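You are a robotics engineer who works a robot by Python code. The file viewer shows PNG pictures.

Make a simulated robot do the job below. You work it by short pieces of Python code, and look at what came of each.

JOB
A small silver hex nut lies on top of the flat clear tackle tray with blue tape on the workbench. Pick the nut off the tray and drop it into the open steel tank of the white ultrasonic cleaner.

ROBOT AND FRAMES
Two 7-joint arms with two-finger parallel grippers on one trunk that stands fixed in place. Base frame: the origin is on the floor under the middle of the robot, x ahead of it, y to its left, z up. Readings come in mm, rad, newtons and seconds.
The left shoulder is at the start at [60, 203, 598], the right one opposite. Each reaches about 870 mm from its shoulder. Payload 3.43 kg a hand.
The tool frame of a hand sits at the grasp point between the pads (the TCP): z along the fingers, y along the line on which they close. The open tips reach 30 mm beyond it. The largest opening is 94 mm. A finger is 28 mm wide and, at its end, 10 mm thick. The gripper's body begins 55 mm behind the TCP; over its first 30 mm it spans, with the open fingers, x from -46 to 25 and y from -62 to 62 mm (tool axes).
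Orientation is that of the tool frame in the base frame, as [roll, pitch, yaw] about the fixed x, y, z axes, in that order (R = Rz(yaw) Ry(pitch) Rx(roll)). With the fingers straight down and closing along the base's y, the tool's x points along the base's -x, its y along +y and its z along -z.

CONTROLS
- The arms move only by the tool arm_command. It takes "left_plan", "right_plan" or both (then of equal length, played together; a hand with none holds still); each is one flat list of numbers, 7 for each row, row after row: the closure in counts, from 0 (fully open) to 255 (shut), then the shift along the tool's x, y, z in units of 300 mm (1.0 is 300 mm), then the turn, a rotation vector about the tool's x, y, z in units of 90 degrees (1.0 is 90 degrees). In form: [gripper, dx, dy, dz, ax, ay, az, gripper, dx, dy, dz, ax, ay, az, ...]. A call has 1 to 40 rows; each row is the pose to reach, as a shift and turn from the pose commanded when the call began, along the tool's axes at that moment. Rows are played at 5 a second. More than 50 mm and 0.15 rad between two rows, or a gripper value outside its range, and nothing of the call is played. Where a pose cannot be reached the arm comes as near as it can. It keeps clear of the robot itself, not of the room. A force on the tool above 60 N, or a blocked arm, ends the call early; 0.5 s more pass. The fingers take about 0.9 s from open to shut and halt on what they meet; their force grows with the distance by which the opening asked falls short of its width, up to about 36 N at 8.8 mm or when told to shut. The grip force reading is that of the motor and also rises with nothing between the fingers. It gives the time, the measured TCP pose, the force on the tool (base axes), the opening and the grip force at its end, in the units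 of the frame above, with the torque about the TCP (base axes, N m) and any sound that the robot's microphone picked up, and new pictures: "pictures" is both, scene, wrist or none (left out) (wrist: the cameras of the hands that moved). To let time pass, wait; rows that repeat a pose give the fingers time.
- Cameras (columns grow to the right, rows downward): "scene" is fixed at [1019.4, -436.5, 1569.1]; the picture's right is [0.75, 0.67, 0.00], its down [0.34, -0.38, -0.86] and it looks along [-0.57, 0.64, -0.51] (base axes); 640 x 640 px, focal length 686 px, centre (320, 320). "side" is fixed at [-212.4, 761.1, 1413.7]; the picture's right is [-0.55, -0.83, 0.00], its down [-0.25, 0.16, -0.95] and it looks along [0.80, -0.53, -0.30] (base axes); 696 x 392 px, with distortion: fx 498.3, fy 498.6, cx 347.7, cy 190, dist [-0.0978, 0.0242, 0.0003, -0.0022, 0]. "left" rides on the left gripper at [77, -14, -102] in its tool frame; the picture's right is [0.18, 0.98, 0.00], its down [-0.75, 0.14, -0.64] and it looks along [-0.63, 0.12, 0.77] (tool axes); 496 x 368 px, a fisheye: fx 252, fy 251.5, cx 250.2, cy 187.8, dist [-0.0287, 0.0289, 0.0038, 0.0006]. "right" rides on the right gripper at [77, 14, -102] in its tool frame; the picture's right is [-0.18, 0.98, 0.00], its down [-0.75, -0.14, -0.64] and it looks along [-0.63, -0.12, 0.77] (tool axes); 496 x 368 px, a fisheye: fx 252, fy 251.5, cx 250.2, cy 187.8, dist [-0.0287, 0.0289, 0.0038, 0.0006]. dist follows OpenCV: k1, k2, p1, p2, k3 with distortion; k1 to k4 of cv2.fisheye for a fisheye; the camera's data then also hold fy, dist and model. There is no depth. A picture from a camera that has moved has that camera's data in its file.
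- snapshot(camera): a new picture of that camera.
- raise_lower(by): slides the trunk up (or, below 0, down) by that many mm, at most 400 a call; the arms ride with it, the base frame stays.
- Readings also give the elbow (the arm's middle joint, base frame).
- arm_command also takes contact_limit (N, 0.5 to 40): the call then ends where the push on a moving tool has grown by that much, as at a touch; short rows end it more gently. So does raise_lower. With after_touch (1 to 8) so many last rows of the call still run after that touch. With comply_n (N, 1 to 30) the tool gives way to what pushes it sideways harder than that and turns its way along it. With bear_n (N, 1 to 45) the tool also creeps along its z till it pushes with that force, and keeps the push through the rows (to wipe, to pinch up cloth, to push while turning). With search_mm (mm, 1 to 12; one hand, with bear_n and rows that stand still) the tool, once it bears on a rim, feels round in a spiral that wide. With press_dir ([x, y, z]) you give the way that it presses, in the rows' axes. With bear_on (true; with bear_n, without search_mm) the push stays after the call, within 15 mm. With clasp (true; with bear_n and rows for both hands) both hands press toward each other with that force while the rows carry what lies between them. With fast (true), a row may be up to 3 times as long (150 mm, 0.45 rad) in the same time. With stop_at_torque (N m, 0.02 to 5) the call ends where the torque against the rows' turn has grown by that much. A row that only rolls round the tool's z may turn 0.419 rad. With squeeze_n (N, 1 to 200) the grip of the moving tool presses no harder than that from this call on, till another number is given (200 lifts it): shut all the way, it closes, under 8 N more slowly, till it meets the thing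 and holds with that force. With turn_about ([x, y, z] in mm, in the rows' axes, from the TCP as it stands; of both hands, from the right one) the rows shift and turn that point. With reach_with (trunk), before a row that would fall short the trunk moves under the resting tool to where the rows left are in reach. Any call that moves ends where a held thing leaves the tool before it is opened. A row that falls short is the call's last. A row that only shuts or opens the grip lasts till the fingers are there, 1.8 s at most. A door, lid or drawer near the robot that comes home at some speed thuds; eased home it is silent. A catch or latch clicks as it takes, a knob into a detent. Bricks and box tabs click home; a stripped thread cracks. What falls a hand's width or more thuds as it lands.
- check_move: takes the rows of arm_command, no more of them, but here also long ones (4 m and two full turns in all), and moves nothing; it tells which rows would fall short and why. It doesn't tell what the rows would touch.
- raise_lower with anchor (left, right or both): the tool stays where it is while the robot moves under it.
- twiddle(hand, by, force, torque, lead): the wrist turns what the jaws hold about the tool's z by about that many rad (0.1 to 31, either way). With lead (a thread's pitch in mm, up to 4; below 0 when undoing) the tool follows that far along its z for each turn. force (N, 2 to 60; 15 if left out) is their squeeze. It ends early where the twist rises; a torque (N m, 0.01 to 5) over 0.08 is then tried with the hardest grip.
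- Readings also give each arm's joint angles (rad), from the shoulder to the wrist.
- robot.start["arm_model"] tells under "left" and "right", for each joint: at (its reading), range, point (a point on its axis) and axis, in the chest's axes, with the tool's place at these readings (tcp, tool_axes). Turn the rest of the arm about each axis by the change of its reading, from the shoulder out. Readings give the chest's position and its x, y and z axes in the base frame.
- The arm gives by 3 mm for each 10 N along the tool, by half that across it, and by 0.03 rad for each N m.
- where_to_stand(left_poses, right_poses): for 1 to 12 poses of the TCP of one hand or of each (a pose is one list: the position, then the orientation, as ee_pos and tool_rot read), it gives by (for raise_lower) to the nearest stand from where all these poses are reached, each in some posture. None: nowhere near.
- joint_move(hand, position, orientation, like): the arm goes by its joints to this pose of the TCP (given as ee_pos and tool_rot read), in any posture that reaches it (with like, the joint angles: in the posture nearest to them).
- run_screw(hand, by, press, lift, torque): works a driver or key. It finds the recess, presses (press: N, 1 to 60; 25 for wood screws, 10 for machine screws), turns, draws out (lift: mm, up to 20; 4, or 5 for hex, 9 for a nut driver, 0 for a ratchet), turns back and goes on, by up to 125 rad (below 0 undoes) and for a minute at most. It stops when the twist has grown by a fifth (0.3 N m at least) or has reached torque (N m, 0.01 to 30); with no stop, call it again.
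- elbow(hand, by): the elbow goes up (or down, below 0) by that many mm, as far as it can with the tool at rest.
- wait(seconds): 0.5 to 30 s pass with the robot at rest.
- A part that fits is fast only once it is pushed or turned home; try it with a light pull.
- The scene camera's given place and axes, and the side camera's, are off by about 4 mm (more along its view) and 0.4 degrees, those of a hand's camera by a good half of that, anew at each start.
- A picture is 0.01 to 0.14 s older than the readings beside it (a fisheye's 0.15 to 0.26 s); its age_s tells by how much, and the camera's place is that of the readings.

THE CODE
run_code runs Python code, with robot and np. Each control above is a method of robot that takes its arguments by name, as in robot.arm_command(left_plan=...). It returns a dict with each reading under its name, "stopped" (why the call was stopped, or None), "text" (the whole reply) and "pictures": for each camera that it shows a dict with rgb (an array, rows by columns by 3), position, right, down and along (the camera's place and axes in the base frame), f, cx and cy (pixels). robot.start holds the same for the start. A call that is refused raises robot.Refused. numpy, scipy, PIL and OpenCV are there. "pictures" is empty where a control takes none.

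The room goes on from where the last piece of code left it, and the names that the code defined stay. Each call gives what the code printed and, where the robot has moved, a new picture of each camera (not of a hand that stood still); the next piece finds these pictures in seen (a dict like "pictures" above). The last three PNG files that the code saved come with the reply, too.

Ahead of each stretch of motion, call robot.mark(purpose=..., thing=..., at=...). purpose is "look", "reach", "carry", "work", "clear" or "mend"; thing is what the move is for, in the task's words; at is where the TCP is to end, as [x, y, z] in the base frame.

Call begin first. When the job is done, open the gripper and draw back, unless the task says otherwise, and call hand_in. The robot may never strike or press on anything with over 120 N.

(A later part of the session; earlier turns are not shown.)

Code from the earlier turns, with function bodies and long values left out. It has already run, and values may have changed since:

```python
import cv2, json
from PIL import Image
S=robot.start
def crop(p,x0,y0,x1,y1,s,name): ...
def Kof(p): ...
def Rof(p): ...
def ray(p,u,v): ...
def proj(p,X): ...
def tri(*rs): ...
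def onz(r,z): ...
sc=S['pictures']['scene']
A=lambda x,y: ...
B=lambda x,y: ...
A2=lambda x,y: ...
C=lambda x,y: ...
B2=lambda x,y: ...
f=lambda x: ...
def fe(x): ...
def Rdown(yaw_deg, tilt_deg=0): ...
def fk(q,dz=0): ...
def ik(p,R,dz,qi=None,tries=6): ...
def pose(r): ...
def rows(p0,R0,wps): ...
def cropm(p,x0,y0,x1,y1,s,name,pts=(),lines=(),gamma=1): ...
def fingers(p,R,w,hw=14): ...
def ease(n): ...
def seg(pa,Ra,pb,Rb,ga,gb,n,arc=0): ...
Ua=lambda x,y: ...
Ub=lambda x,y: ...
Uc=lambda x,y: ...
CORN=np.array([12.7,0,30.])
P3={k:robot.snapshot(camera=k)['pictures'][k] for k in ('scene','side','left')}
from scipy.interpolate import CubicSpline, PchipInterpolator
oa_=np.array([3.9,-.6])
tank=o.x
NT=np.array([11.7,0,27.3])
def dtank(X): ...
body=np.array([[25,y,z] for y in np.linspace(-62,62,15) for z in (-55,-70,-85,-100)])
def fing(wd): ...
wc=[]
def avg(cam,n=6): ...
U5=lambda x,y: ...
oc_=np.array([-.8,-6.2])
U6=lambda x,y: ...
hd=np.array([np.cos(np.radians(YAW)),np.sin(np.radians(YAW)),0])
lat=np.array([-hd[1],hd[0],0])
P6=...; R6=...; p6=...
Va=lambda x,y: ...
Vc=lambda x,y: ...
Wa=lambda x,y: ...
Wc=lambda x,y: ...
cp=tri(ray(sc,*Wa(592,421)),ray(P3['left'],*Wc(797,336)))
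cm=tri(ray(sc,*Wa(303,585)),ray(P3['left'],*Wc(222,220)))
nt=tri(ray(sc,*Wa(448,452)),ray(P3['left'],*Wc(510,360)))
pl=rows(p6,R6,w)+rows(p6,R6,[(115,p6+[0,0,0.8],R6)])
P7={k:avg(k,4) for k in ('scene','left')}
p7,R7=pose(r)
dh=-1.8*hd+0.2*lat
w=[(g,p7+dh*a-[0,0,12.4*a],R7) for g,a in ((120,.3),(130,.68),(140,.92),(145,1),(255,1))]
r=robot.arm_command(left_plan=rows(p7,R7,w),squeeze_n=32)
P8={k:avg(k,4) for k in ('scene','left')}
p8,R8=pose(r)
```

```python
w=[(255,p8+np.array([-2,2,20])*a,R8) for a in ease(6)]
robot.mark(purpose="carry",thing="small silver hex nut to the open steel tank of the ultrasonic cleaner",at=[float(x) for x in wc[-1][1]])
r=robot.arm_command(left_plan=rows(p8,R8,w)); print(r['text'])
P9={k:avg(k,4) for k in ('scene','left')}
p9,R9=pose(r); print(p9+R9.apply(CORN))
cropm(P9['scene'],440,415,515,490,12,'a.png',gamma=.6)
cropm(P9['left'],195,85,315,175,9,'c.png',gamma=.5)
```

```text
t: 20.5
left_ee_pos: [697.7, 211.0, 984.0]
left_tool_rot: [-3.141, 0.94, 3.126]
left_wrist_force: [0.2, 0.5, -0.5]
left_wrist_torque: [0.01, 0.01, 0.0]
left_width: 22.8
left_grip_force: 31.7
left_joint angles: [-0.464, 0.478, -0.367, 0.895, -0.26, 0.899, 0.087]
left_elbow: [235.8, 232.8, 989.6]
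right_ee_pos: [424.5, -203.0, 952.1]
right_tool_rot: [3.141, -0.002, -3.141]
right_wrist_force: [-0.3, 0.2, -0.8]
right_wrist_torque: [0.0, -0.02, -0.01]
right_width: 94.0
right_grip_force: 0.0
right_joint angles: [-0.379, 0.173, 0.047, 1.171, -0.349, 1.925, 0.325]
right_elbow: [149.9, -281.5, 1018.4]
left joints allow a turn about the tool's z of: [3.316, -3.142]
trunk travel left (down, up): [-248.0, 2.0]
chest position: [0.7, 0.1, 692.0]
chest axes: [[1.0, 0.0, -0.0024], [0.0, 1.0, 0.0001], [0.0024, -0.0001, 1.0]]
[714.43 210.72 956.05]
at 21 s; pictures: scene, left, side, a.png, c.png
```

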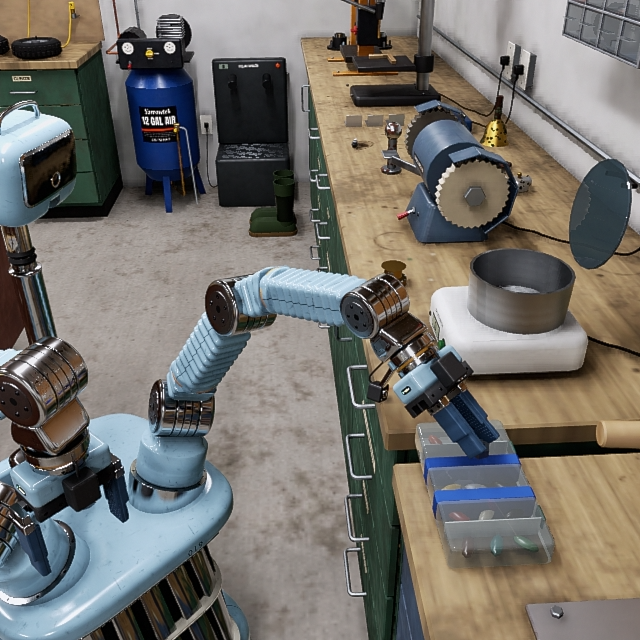

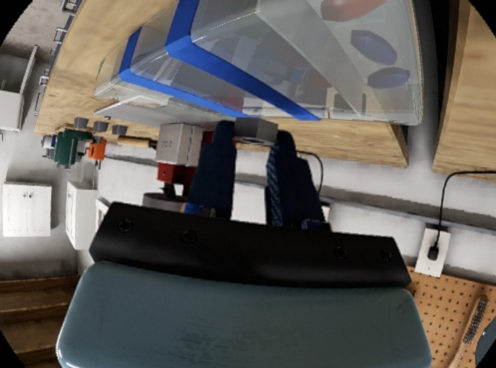

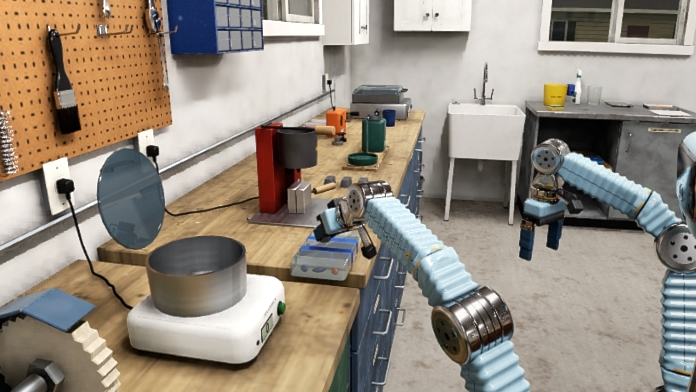

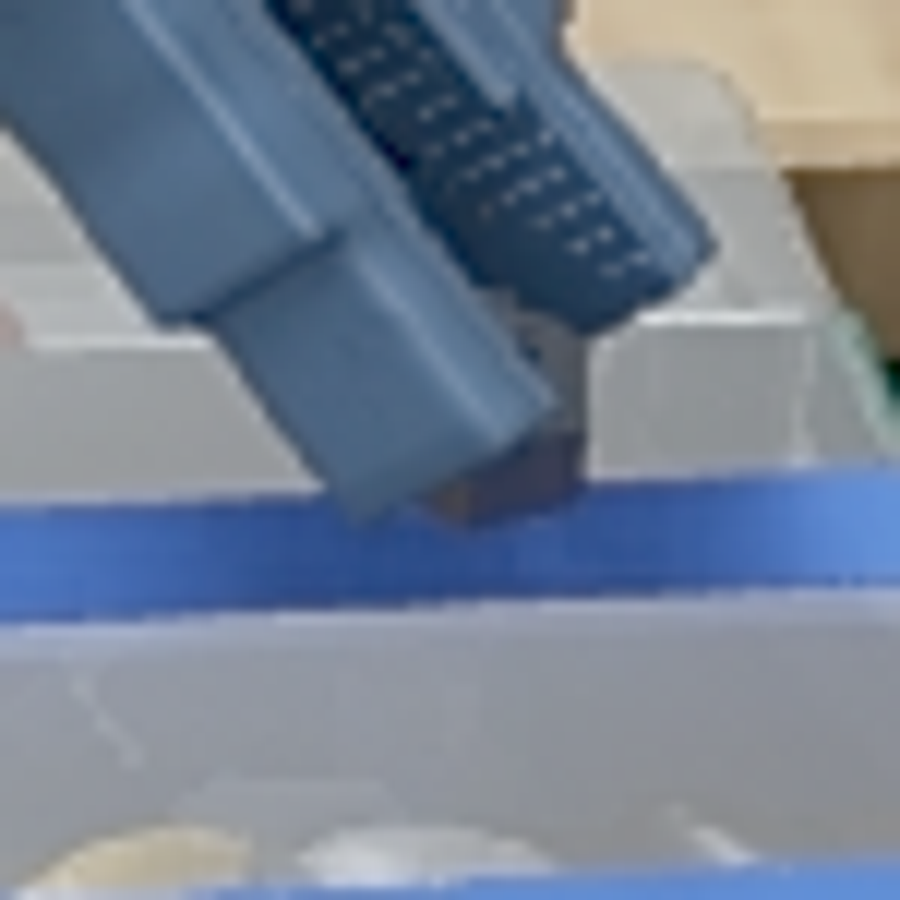

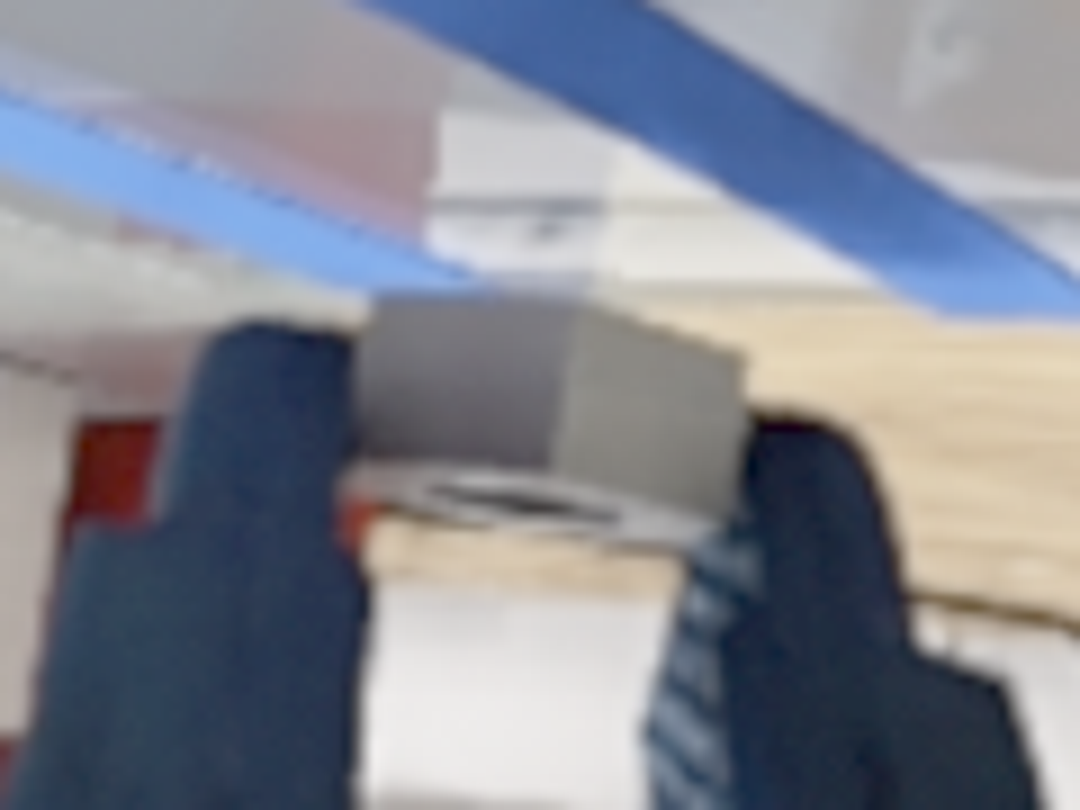

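```python
n0=p9+R9.apply(NT)
end=np.array([tank[0]-12,tank[1]+18,tank[2]-11])
key=np.array([[*n0,-0.9,53.9],[706,224,995,0.5,57],[688,268,1045,5,63],[656,365,1080,15,68.5],[615,473,1086,27,69],[end[0]+8,end[1]-14,1072,34.5,67],[*end,36,64]])
s=np.r_[0,np.cumsum(np.linalg.norm(np.diff(key[:,:3],axis=0),axis=1))]; sp=PchipInterpolator(s,key)
wc=[]
for e in ease(24):
    k=sp(e*s[-1]); R=Rdown(k[3],k[4]); wc.append((255,k[:3]-R.apply(NT),R))
cl=np.array([[dtank(p+R.apply(NT))-15,dtank(p+R.apply(body)),dtank(p+R.apply(fing(24))),dtank(p+R.apply([84,-15,-110]))-20] for g,p,R in wc]).min(0)
ck=robot.check_move(left_plan=rows(p9,R9,wc))['text']; print(cl,ck)
if cl.min()>12 and 'every row' in ck:
    robot.mark(purpose="carry",thing="small silver hex nut to the open steel tank of the ultrasonic cleaner",at=[float(x) for x in wc[-1][1]])
    r=robot.arm_command(left_plan=rows(p9,R9,wc)); print(r['text'])
    PA={k:avg(k,4) for k in ('scene','side','left')}
    pA,RA=pose(r); print(pA+RA.apply(NT))
    cropm(PA['scene'],420,190,620,380,5,'a.png',gamma=.7)
    cropm(PA['side'],120,190,320,370,5,'b.png',gamma=.7)
```

```text
[18.6  13.12 14.5  49.86] every row is in reach
t: 25.8
left_ee_pos: [555.7, 552.7, 1062.5]
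left_tool_rot: [3.137, 1.114, -2.518]
left_wrist_force: [0.4, -0.5, -0.9]
left_wrist_torque: [0.02, 0.04, 0.0]
left_width: 22.8
left_grip_force: 31.4
left_joint angles: [-0.255, 0.188, -0.627, 0.906, -0.44, 0.85, 0.211]
left_elbow: [155.9, 312.3, 1004.1]
right_ee_pos: [424.8, -201.5, 953.2]
right_tool_rot: [3.141, -0.002, -3.141]
right_wrist_force: [0.0, 0.6, -0.3]
right_wrist_torque: [0.0, -0.05, 0.01]
right_width: 94.0
right_grip_force: 0.0
right_joint angles: [-0.379, 0.175, 0.047, 1.171, -0.349, 1.925, 0.325]
right_elbow: [149.9, -281.5, 1018.4]
left joints allow a turn about the tool's z of: [3.316, -3.316]
trunk travel left (down, up): [-248.0, 2.0]
chest position: [0.5, 0.6, 692.0]
chest axes: [[1.0, 0.0, -0.0021], [0.0, 1.0, -0.0006], [0.0021, 0.0006, 1.0]]
[ 571.33  564.1  1039.96]
at 26 s; pictures: scene, left, side, a.png, b.png
```

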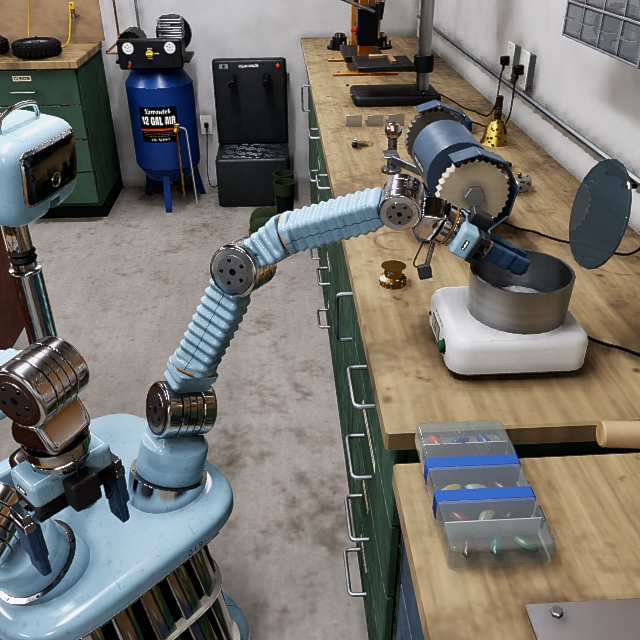

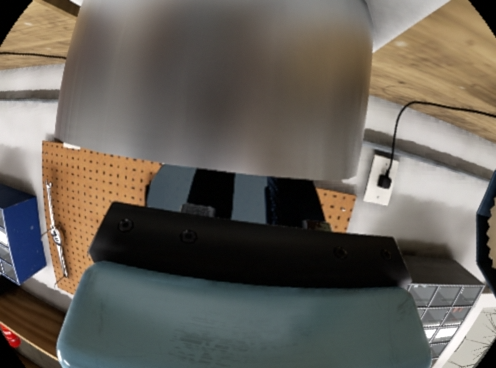

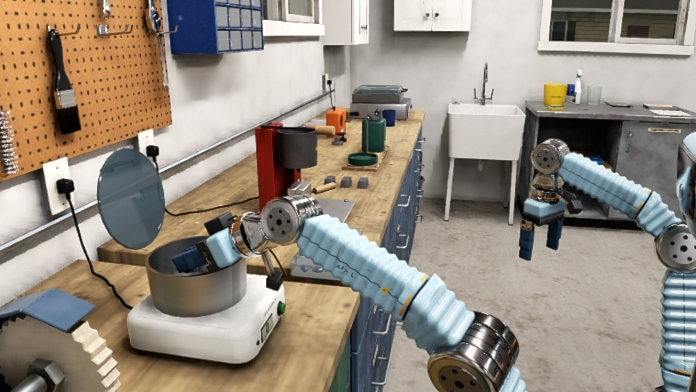

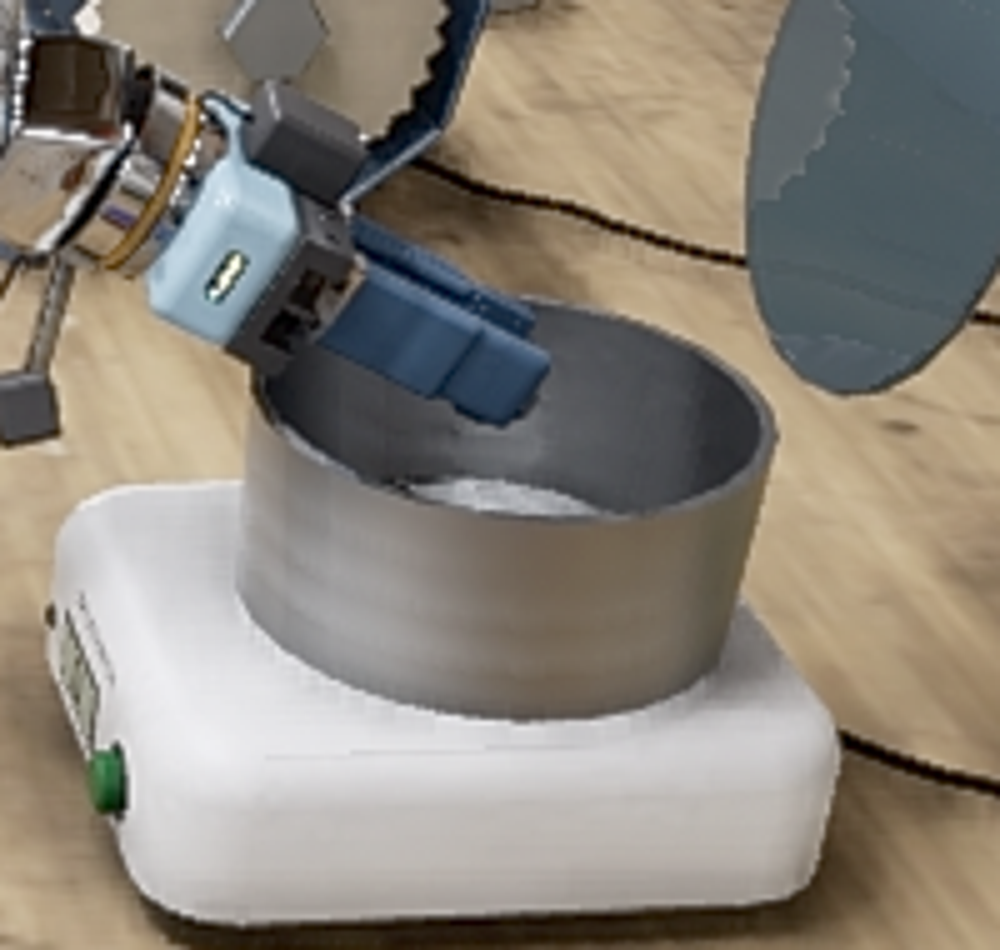

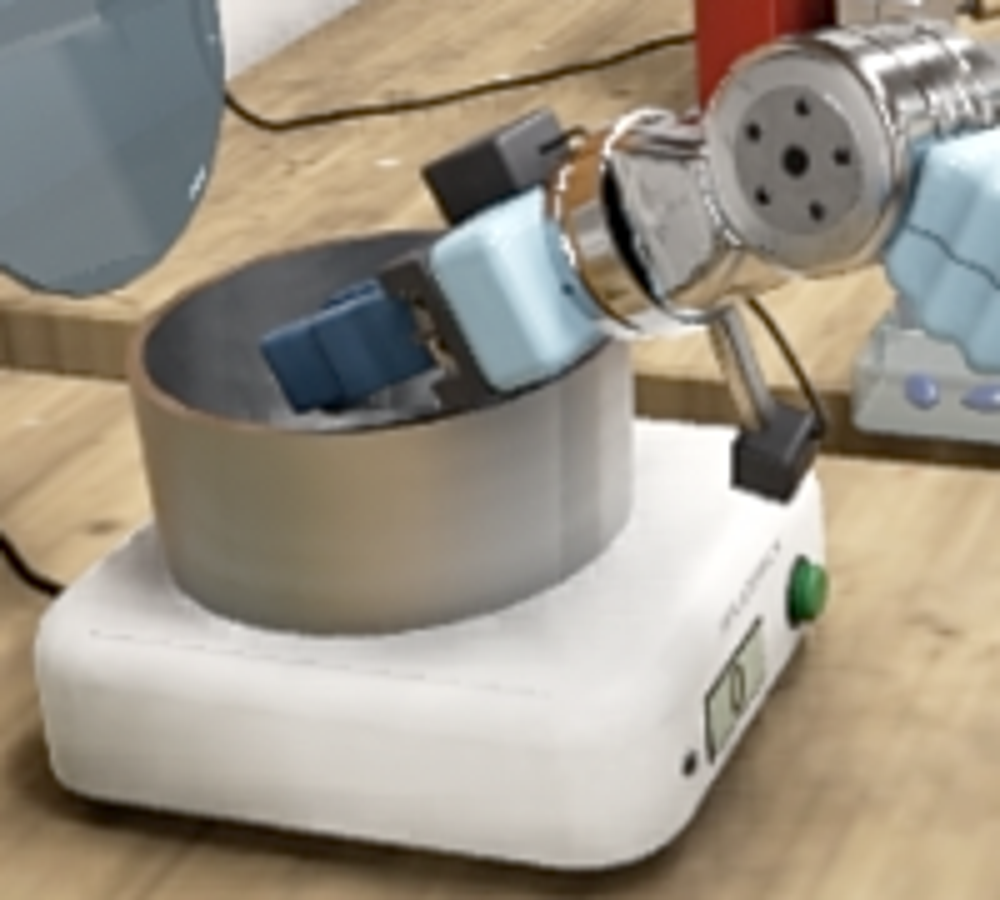

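```python
print(dtank(pA+RA.apply(fing(50))))
robot.mark(purpose="clear",thing="small silver hex nut in the open steel tank",at=[float(x) for x in pA])
r=robot.arm_command(left_plan=[125,0,0,0,0,0,0]); print(r['text'])
PB={k:avg(k,4) for k in ('scene','side','left')}
pB,RB=pose(r)
cropm(PB['scene'],460,230,585,320,8,'a.png',gamma=.7)
cropm(PA['scene'],460,230,585,320,8,'b.png',gamma=.7)
cropm(PB['side'],135,220,260,310,8,'c.png',gamma=.7)
```

```text
7.456755252078018
t: 26.5
left_ee_pos: [554.3, 554.0, 1061.3]
left_tool_rot: [-3.127, 1.121, -2.501]
left_wrist_force: [0.6, 0.0, 0.1]
left_mean force: [-0.45, 0.05, -0.35]
left_wrist_torque: [0.01, 0.0, -0.01]
left_width: 47.9
left_grip_force: 0.1
left_joint angles: [-0.264, 0.176, -0.628, 0.925, -0.452, 0.833, 0.225]
left_elbow: [150.2, 313.1, 1007.2]
right_ee_pos: [424.7, -201.5, 953.3]
right_tool_rot: [3.141, -0.002, -3.141]
right_wrist_force: [-0.1, -0.4, 0.9]
right_mean force: [-0.06, 0.06, 0.31]
right_wrist_torque: [0.01, 0.0, 0.03]
right_width: 94.0
right_grip_force: 0.1
right_joint angles: [-0.379, 0.175, 0.047, 1.171, -0.349, 1.925, 0.325]
right_elbow: [149.9, -281.5, 1018.4]
left joints allow a turn about the tool's z of: [3.316, -3.316]
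trunk travel left (down, up): [-248.0, 2.0]
chest position: [0.4, 0.6, 692.0]
chest axes: [[1.0, 0.0, -0.002], [0.0, 1.0, -0.0006], [0.002, 0.0006, 1.0]]
at 27 s; pictures: scene, left, side, a.png, b.png, c.png
```

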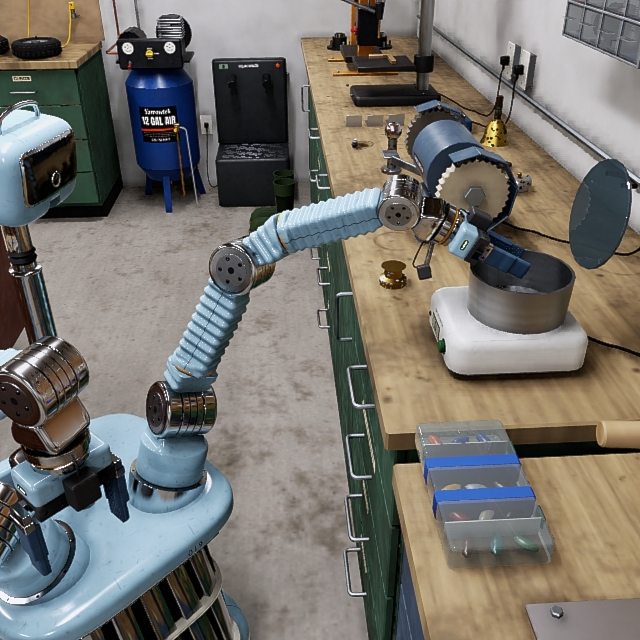

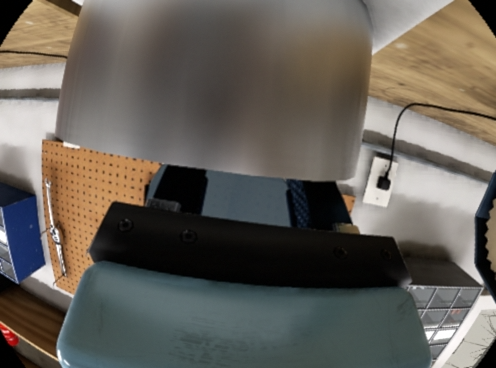

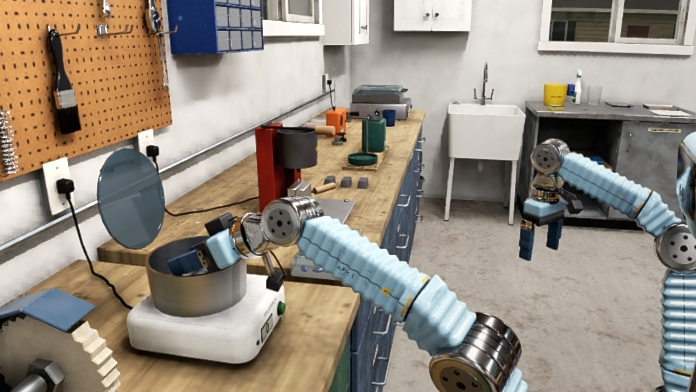

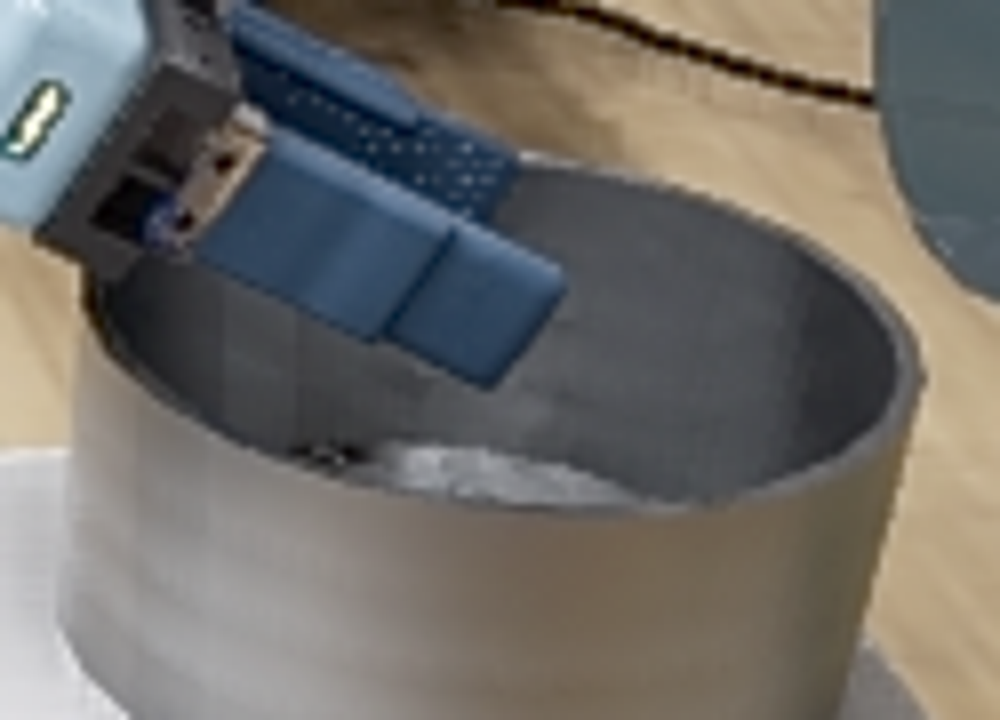

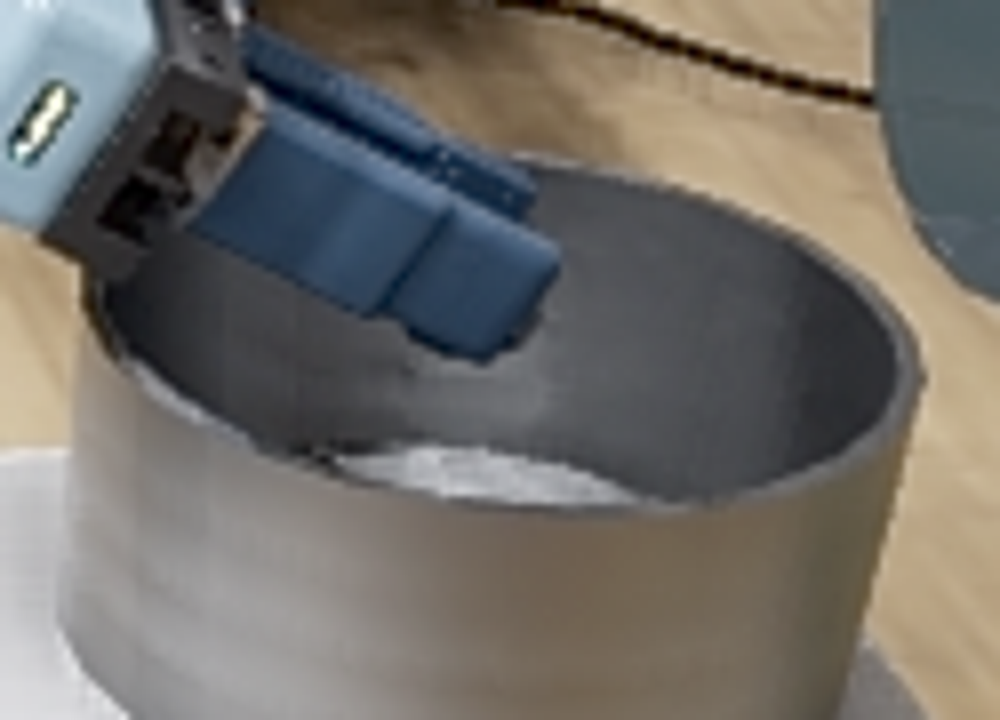

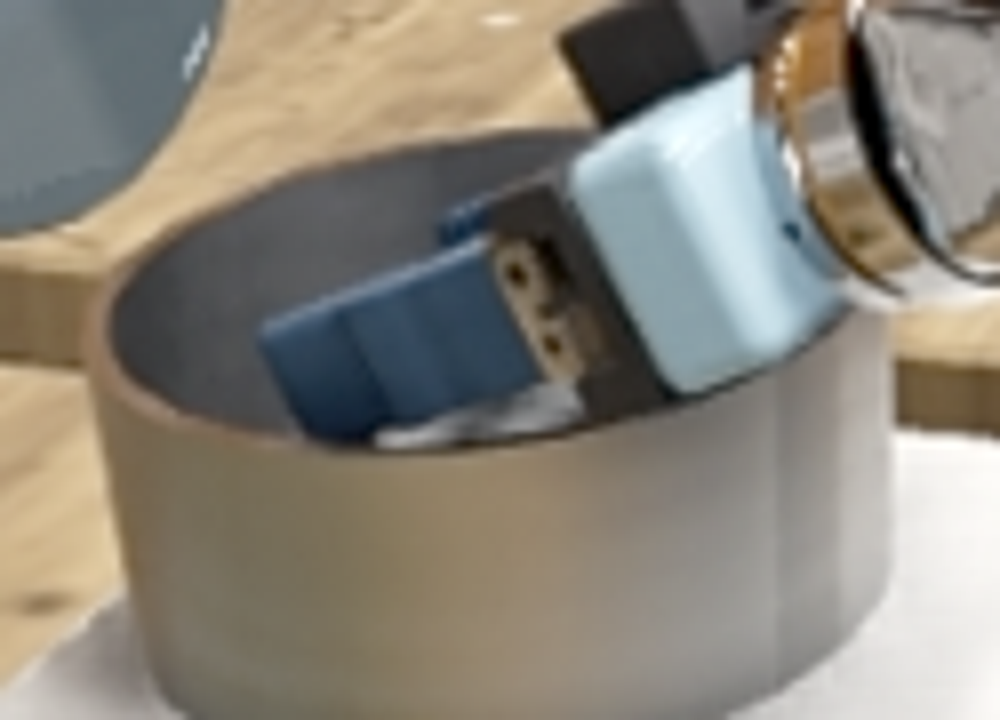

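```python
h2=np.array([np.cos(np.radians(36)),np.sin(np.radians(36)),0])
key=np.array([pB,pB-12*h2+[0,0,28],pB-60*h2+[0,0,56],pB-170*h2+[0,0,62]])
s=np.r_[0,np.cumsum(np.linalg.norm(np.diff(key,axis=0),axis=1))]; sp=PchipInterpolator(s,key)
w=[(round(125*(1-np.clip((e-.2)/.6,0,1))),sp(e*s[-1]),RB) for e in ease(11)]
cl=np.array([[dtank(p+R.apply(body)),dtank(p+R.apply(fing(94*(1-g/255))))] for g,p,R in w])
ck=robot.check_move(left_plan=rows(pB,RB,w))['text']; print(cl.T,ck)
if cl.min()>8 and 'every row' in ck:
    robot.mark(purpose="clear",thing="open steel tank of the ultrasonic cleaner",at=[float(x) for x in w[-1][1]])
    r=robot.arm_command(left_plan=rows(pB,RB,w)); print(r['text'])
    PC={k:avg(k,6) for k in ('scene','side')}
    cropm(PC['scene'],460,230,585,320,8,'a.png',gamma=.7)
    for k,n in (('scene','b.png'),('side','c.png')):
        a=cv2.GaussianBlur(PC[k]['rgb'].astype(float),(0,0),1);b=cv2.GaussianBlur(S['pictures'][k]['rgb'].astype(float),(0,0),1)
        Image.fromarray(np.clip(np.abs(a-b*np.median(a/(b+1e-3))).max(2)*4,0,255).astype(np.uint8)).save(n)
```

```text
[[ 15.05  27.64  43.42  64.1   85.99 105.38 126.43 146.89 164.41 176.59
  181.12]
 [  8.98  15.86  21.36  29.73  38.78  41.85  50.61  66.53  82.03  93.41
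   97.72]] every row is in reach
t: 29.1
left_ee_pos: [419.3, 453.9, 1124.9]
left_tool_rot: [-3.137, 1.121, -2.511]
left_wrist_force: [-0.1, 0.6, 0.7]
left_wrist_torque: [0.0, 0.0, 0.0]
left_width: 94.2
left_grip_force: 0.1
left_joint angles: [-0.634, -0.227, -0.267, 1.236, -1.162, 1.279, 0.599]
left_elbow: [30.6, 352.8, 1002.4]
right_ee_pos: [424.7, -201.6, 953.2]
right_tool_rot: [3.141, -0.002, -3.141]
right_wrist_force: [0.4, 0.3, 0.2]
right_wrist_torque: [-0.03, 0.02, 0.0]
right_width: 94.0
right_grip_force: 0.1
right_joint angles: [-0.377, 0.176, 0.047, 1.169, -0.347, 1.925, 0.325]
right_elbow: [149.0, -282.2, 1019.2]
left joints allow a turn about the tool's z of: [3.491, -2.443]
trunk travel left (down, up): [-248.0, 2.0]
chest position: [-0.0, 0.5, 692.0]
chest axes: [[1.0, 0.0, -0.0015], [0.0, 1.0, -0.0005], [0.0015, 0.0005, 1.0]]
at 29 s; pictures: scene, left, side, a.png, b.png, c.png
```

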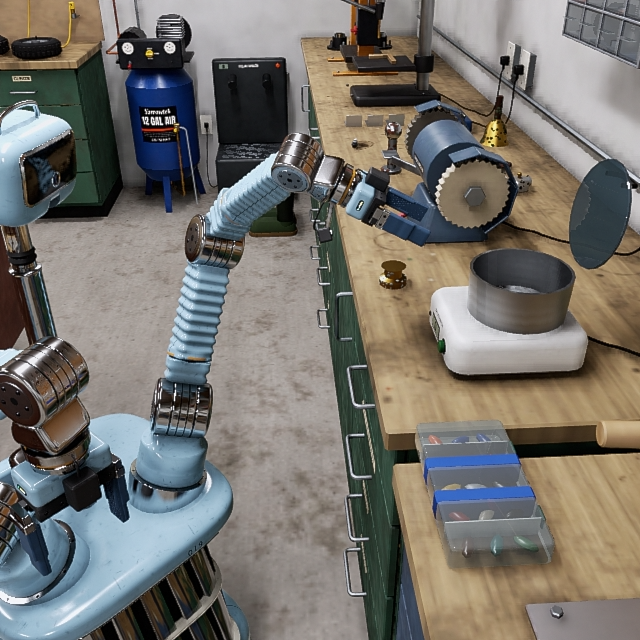

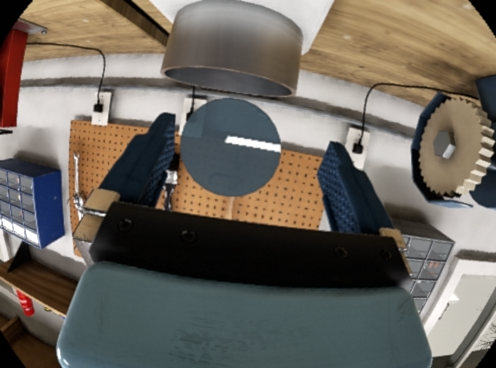

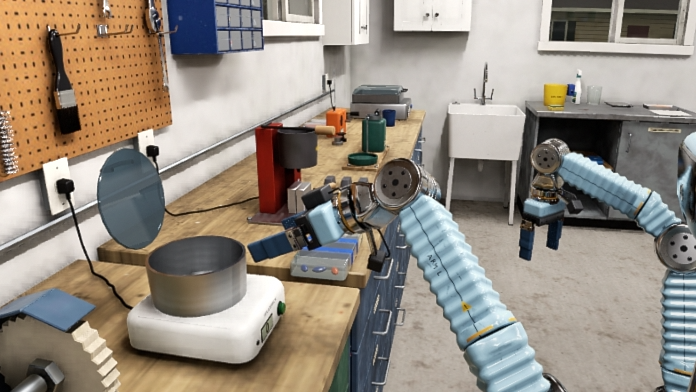

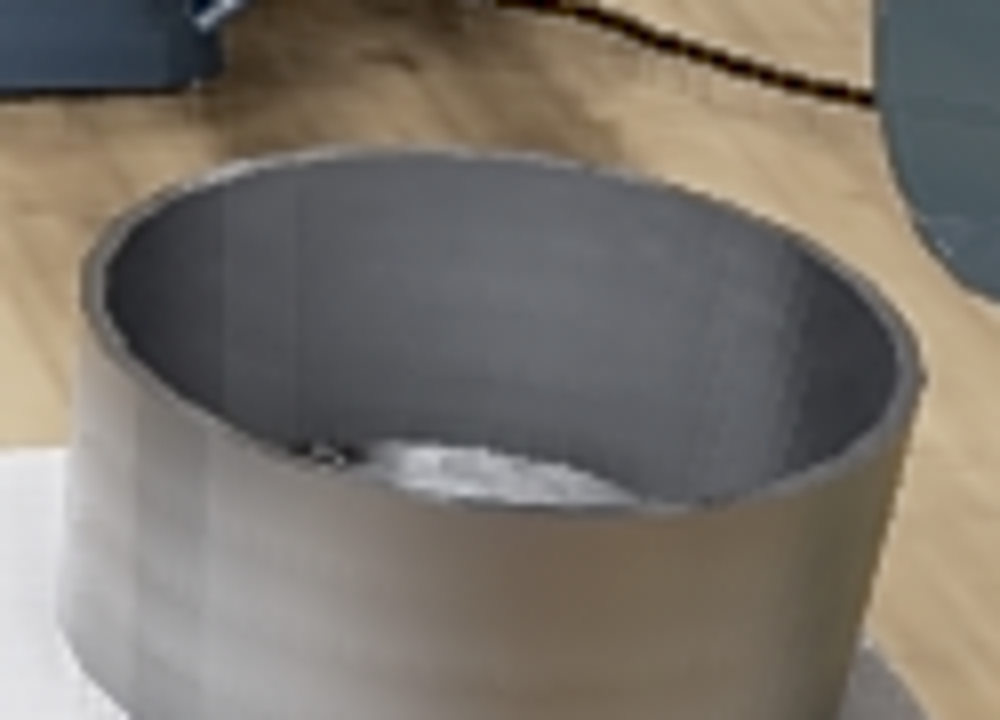

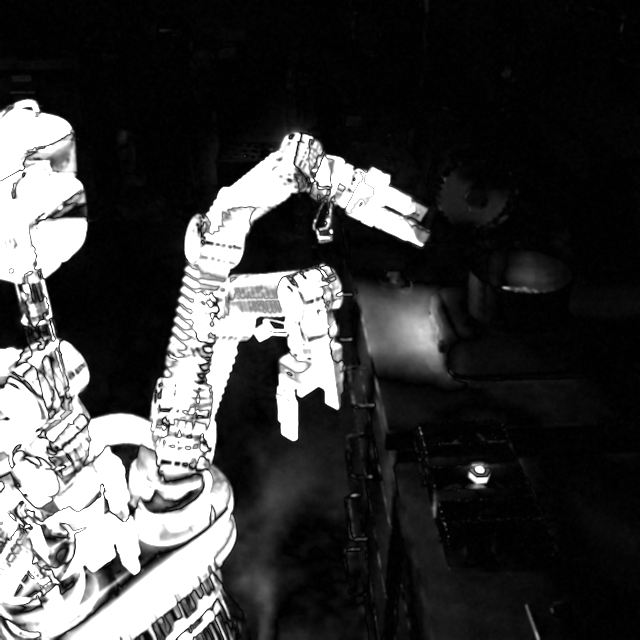

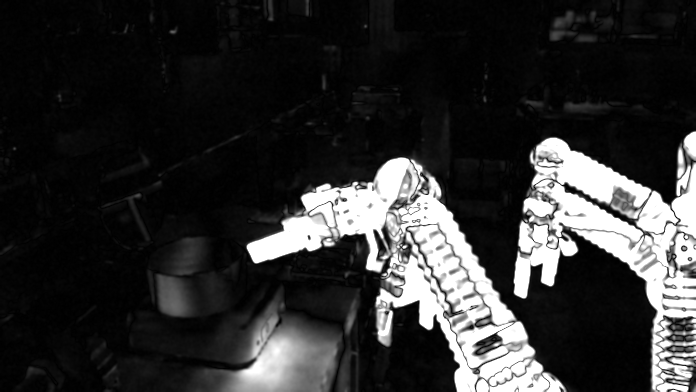

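Request:
hand_in()

```text
Handed in.
```

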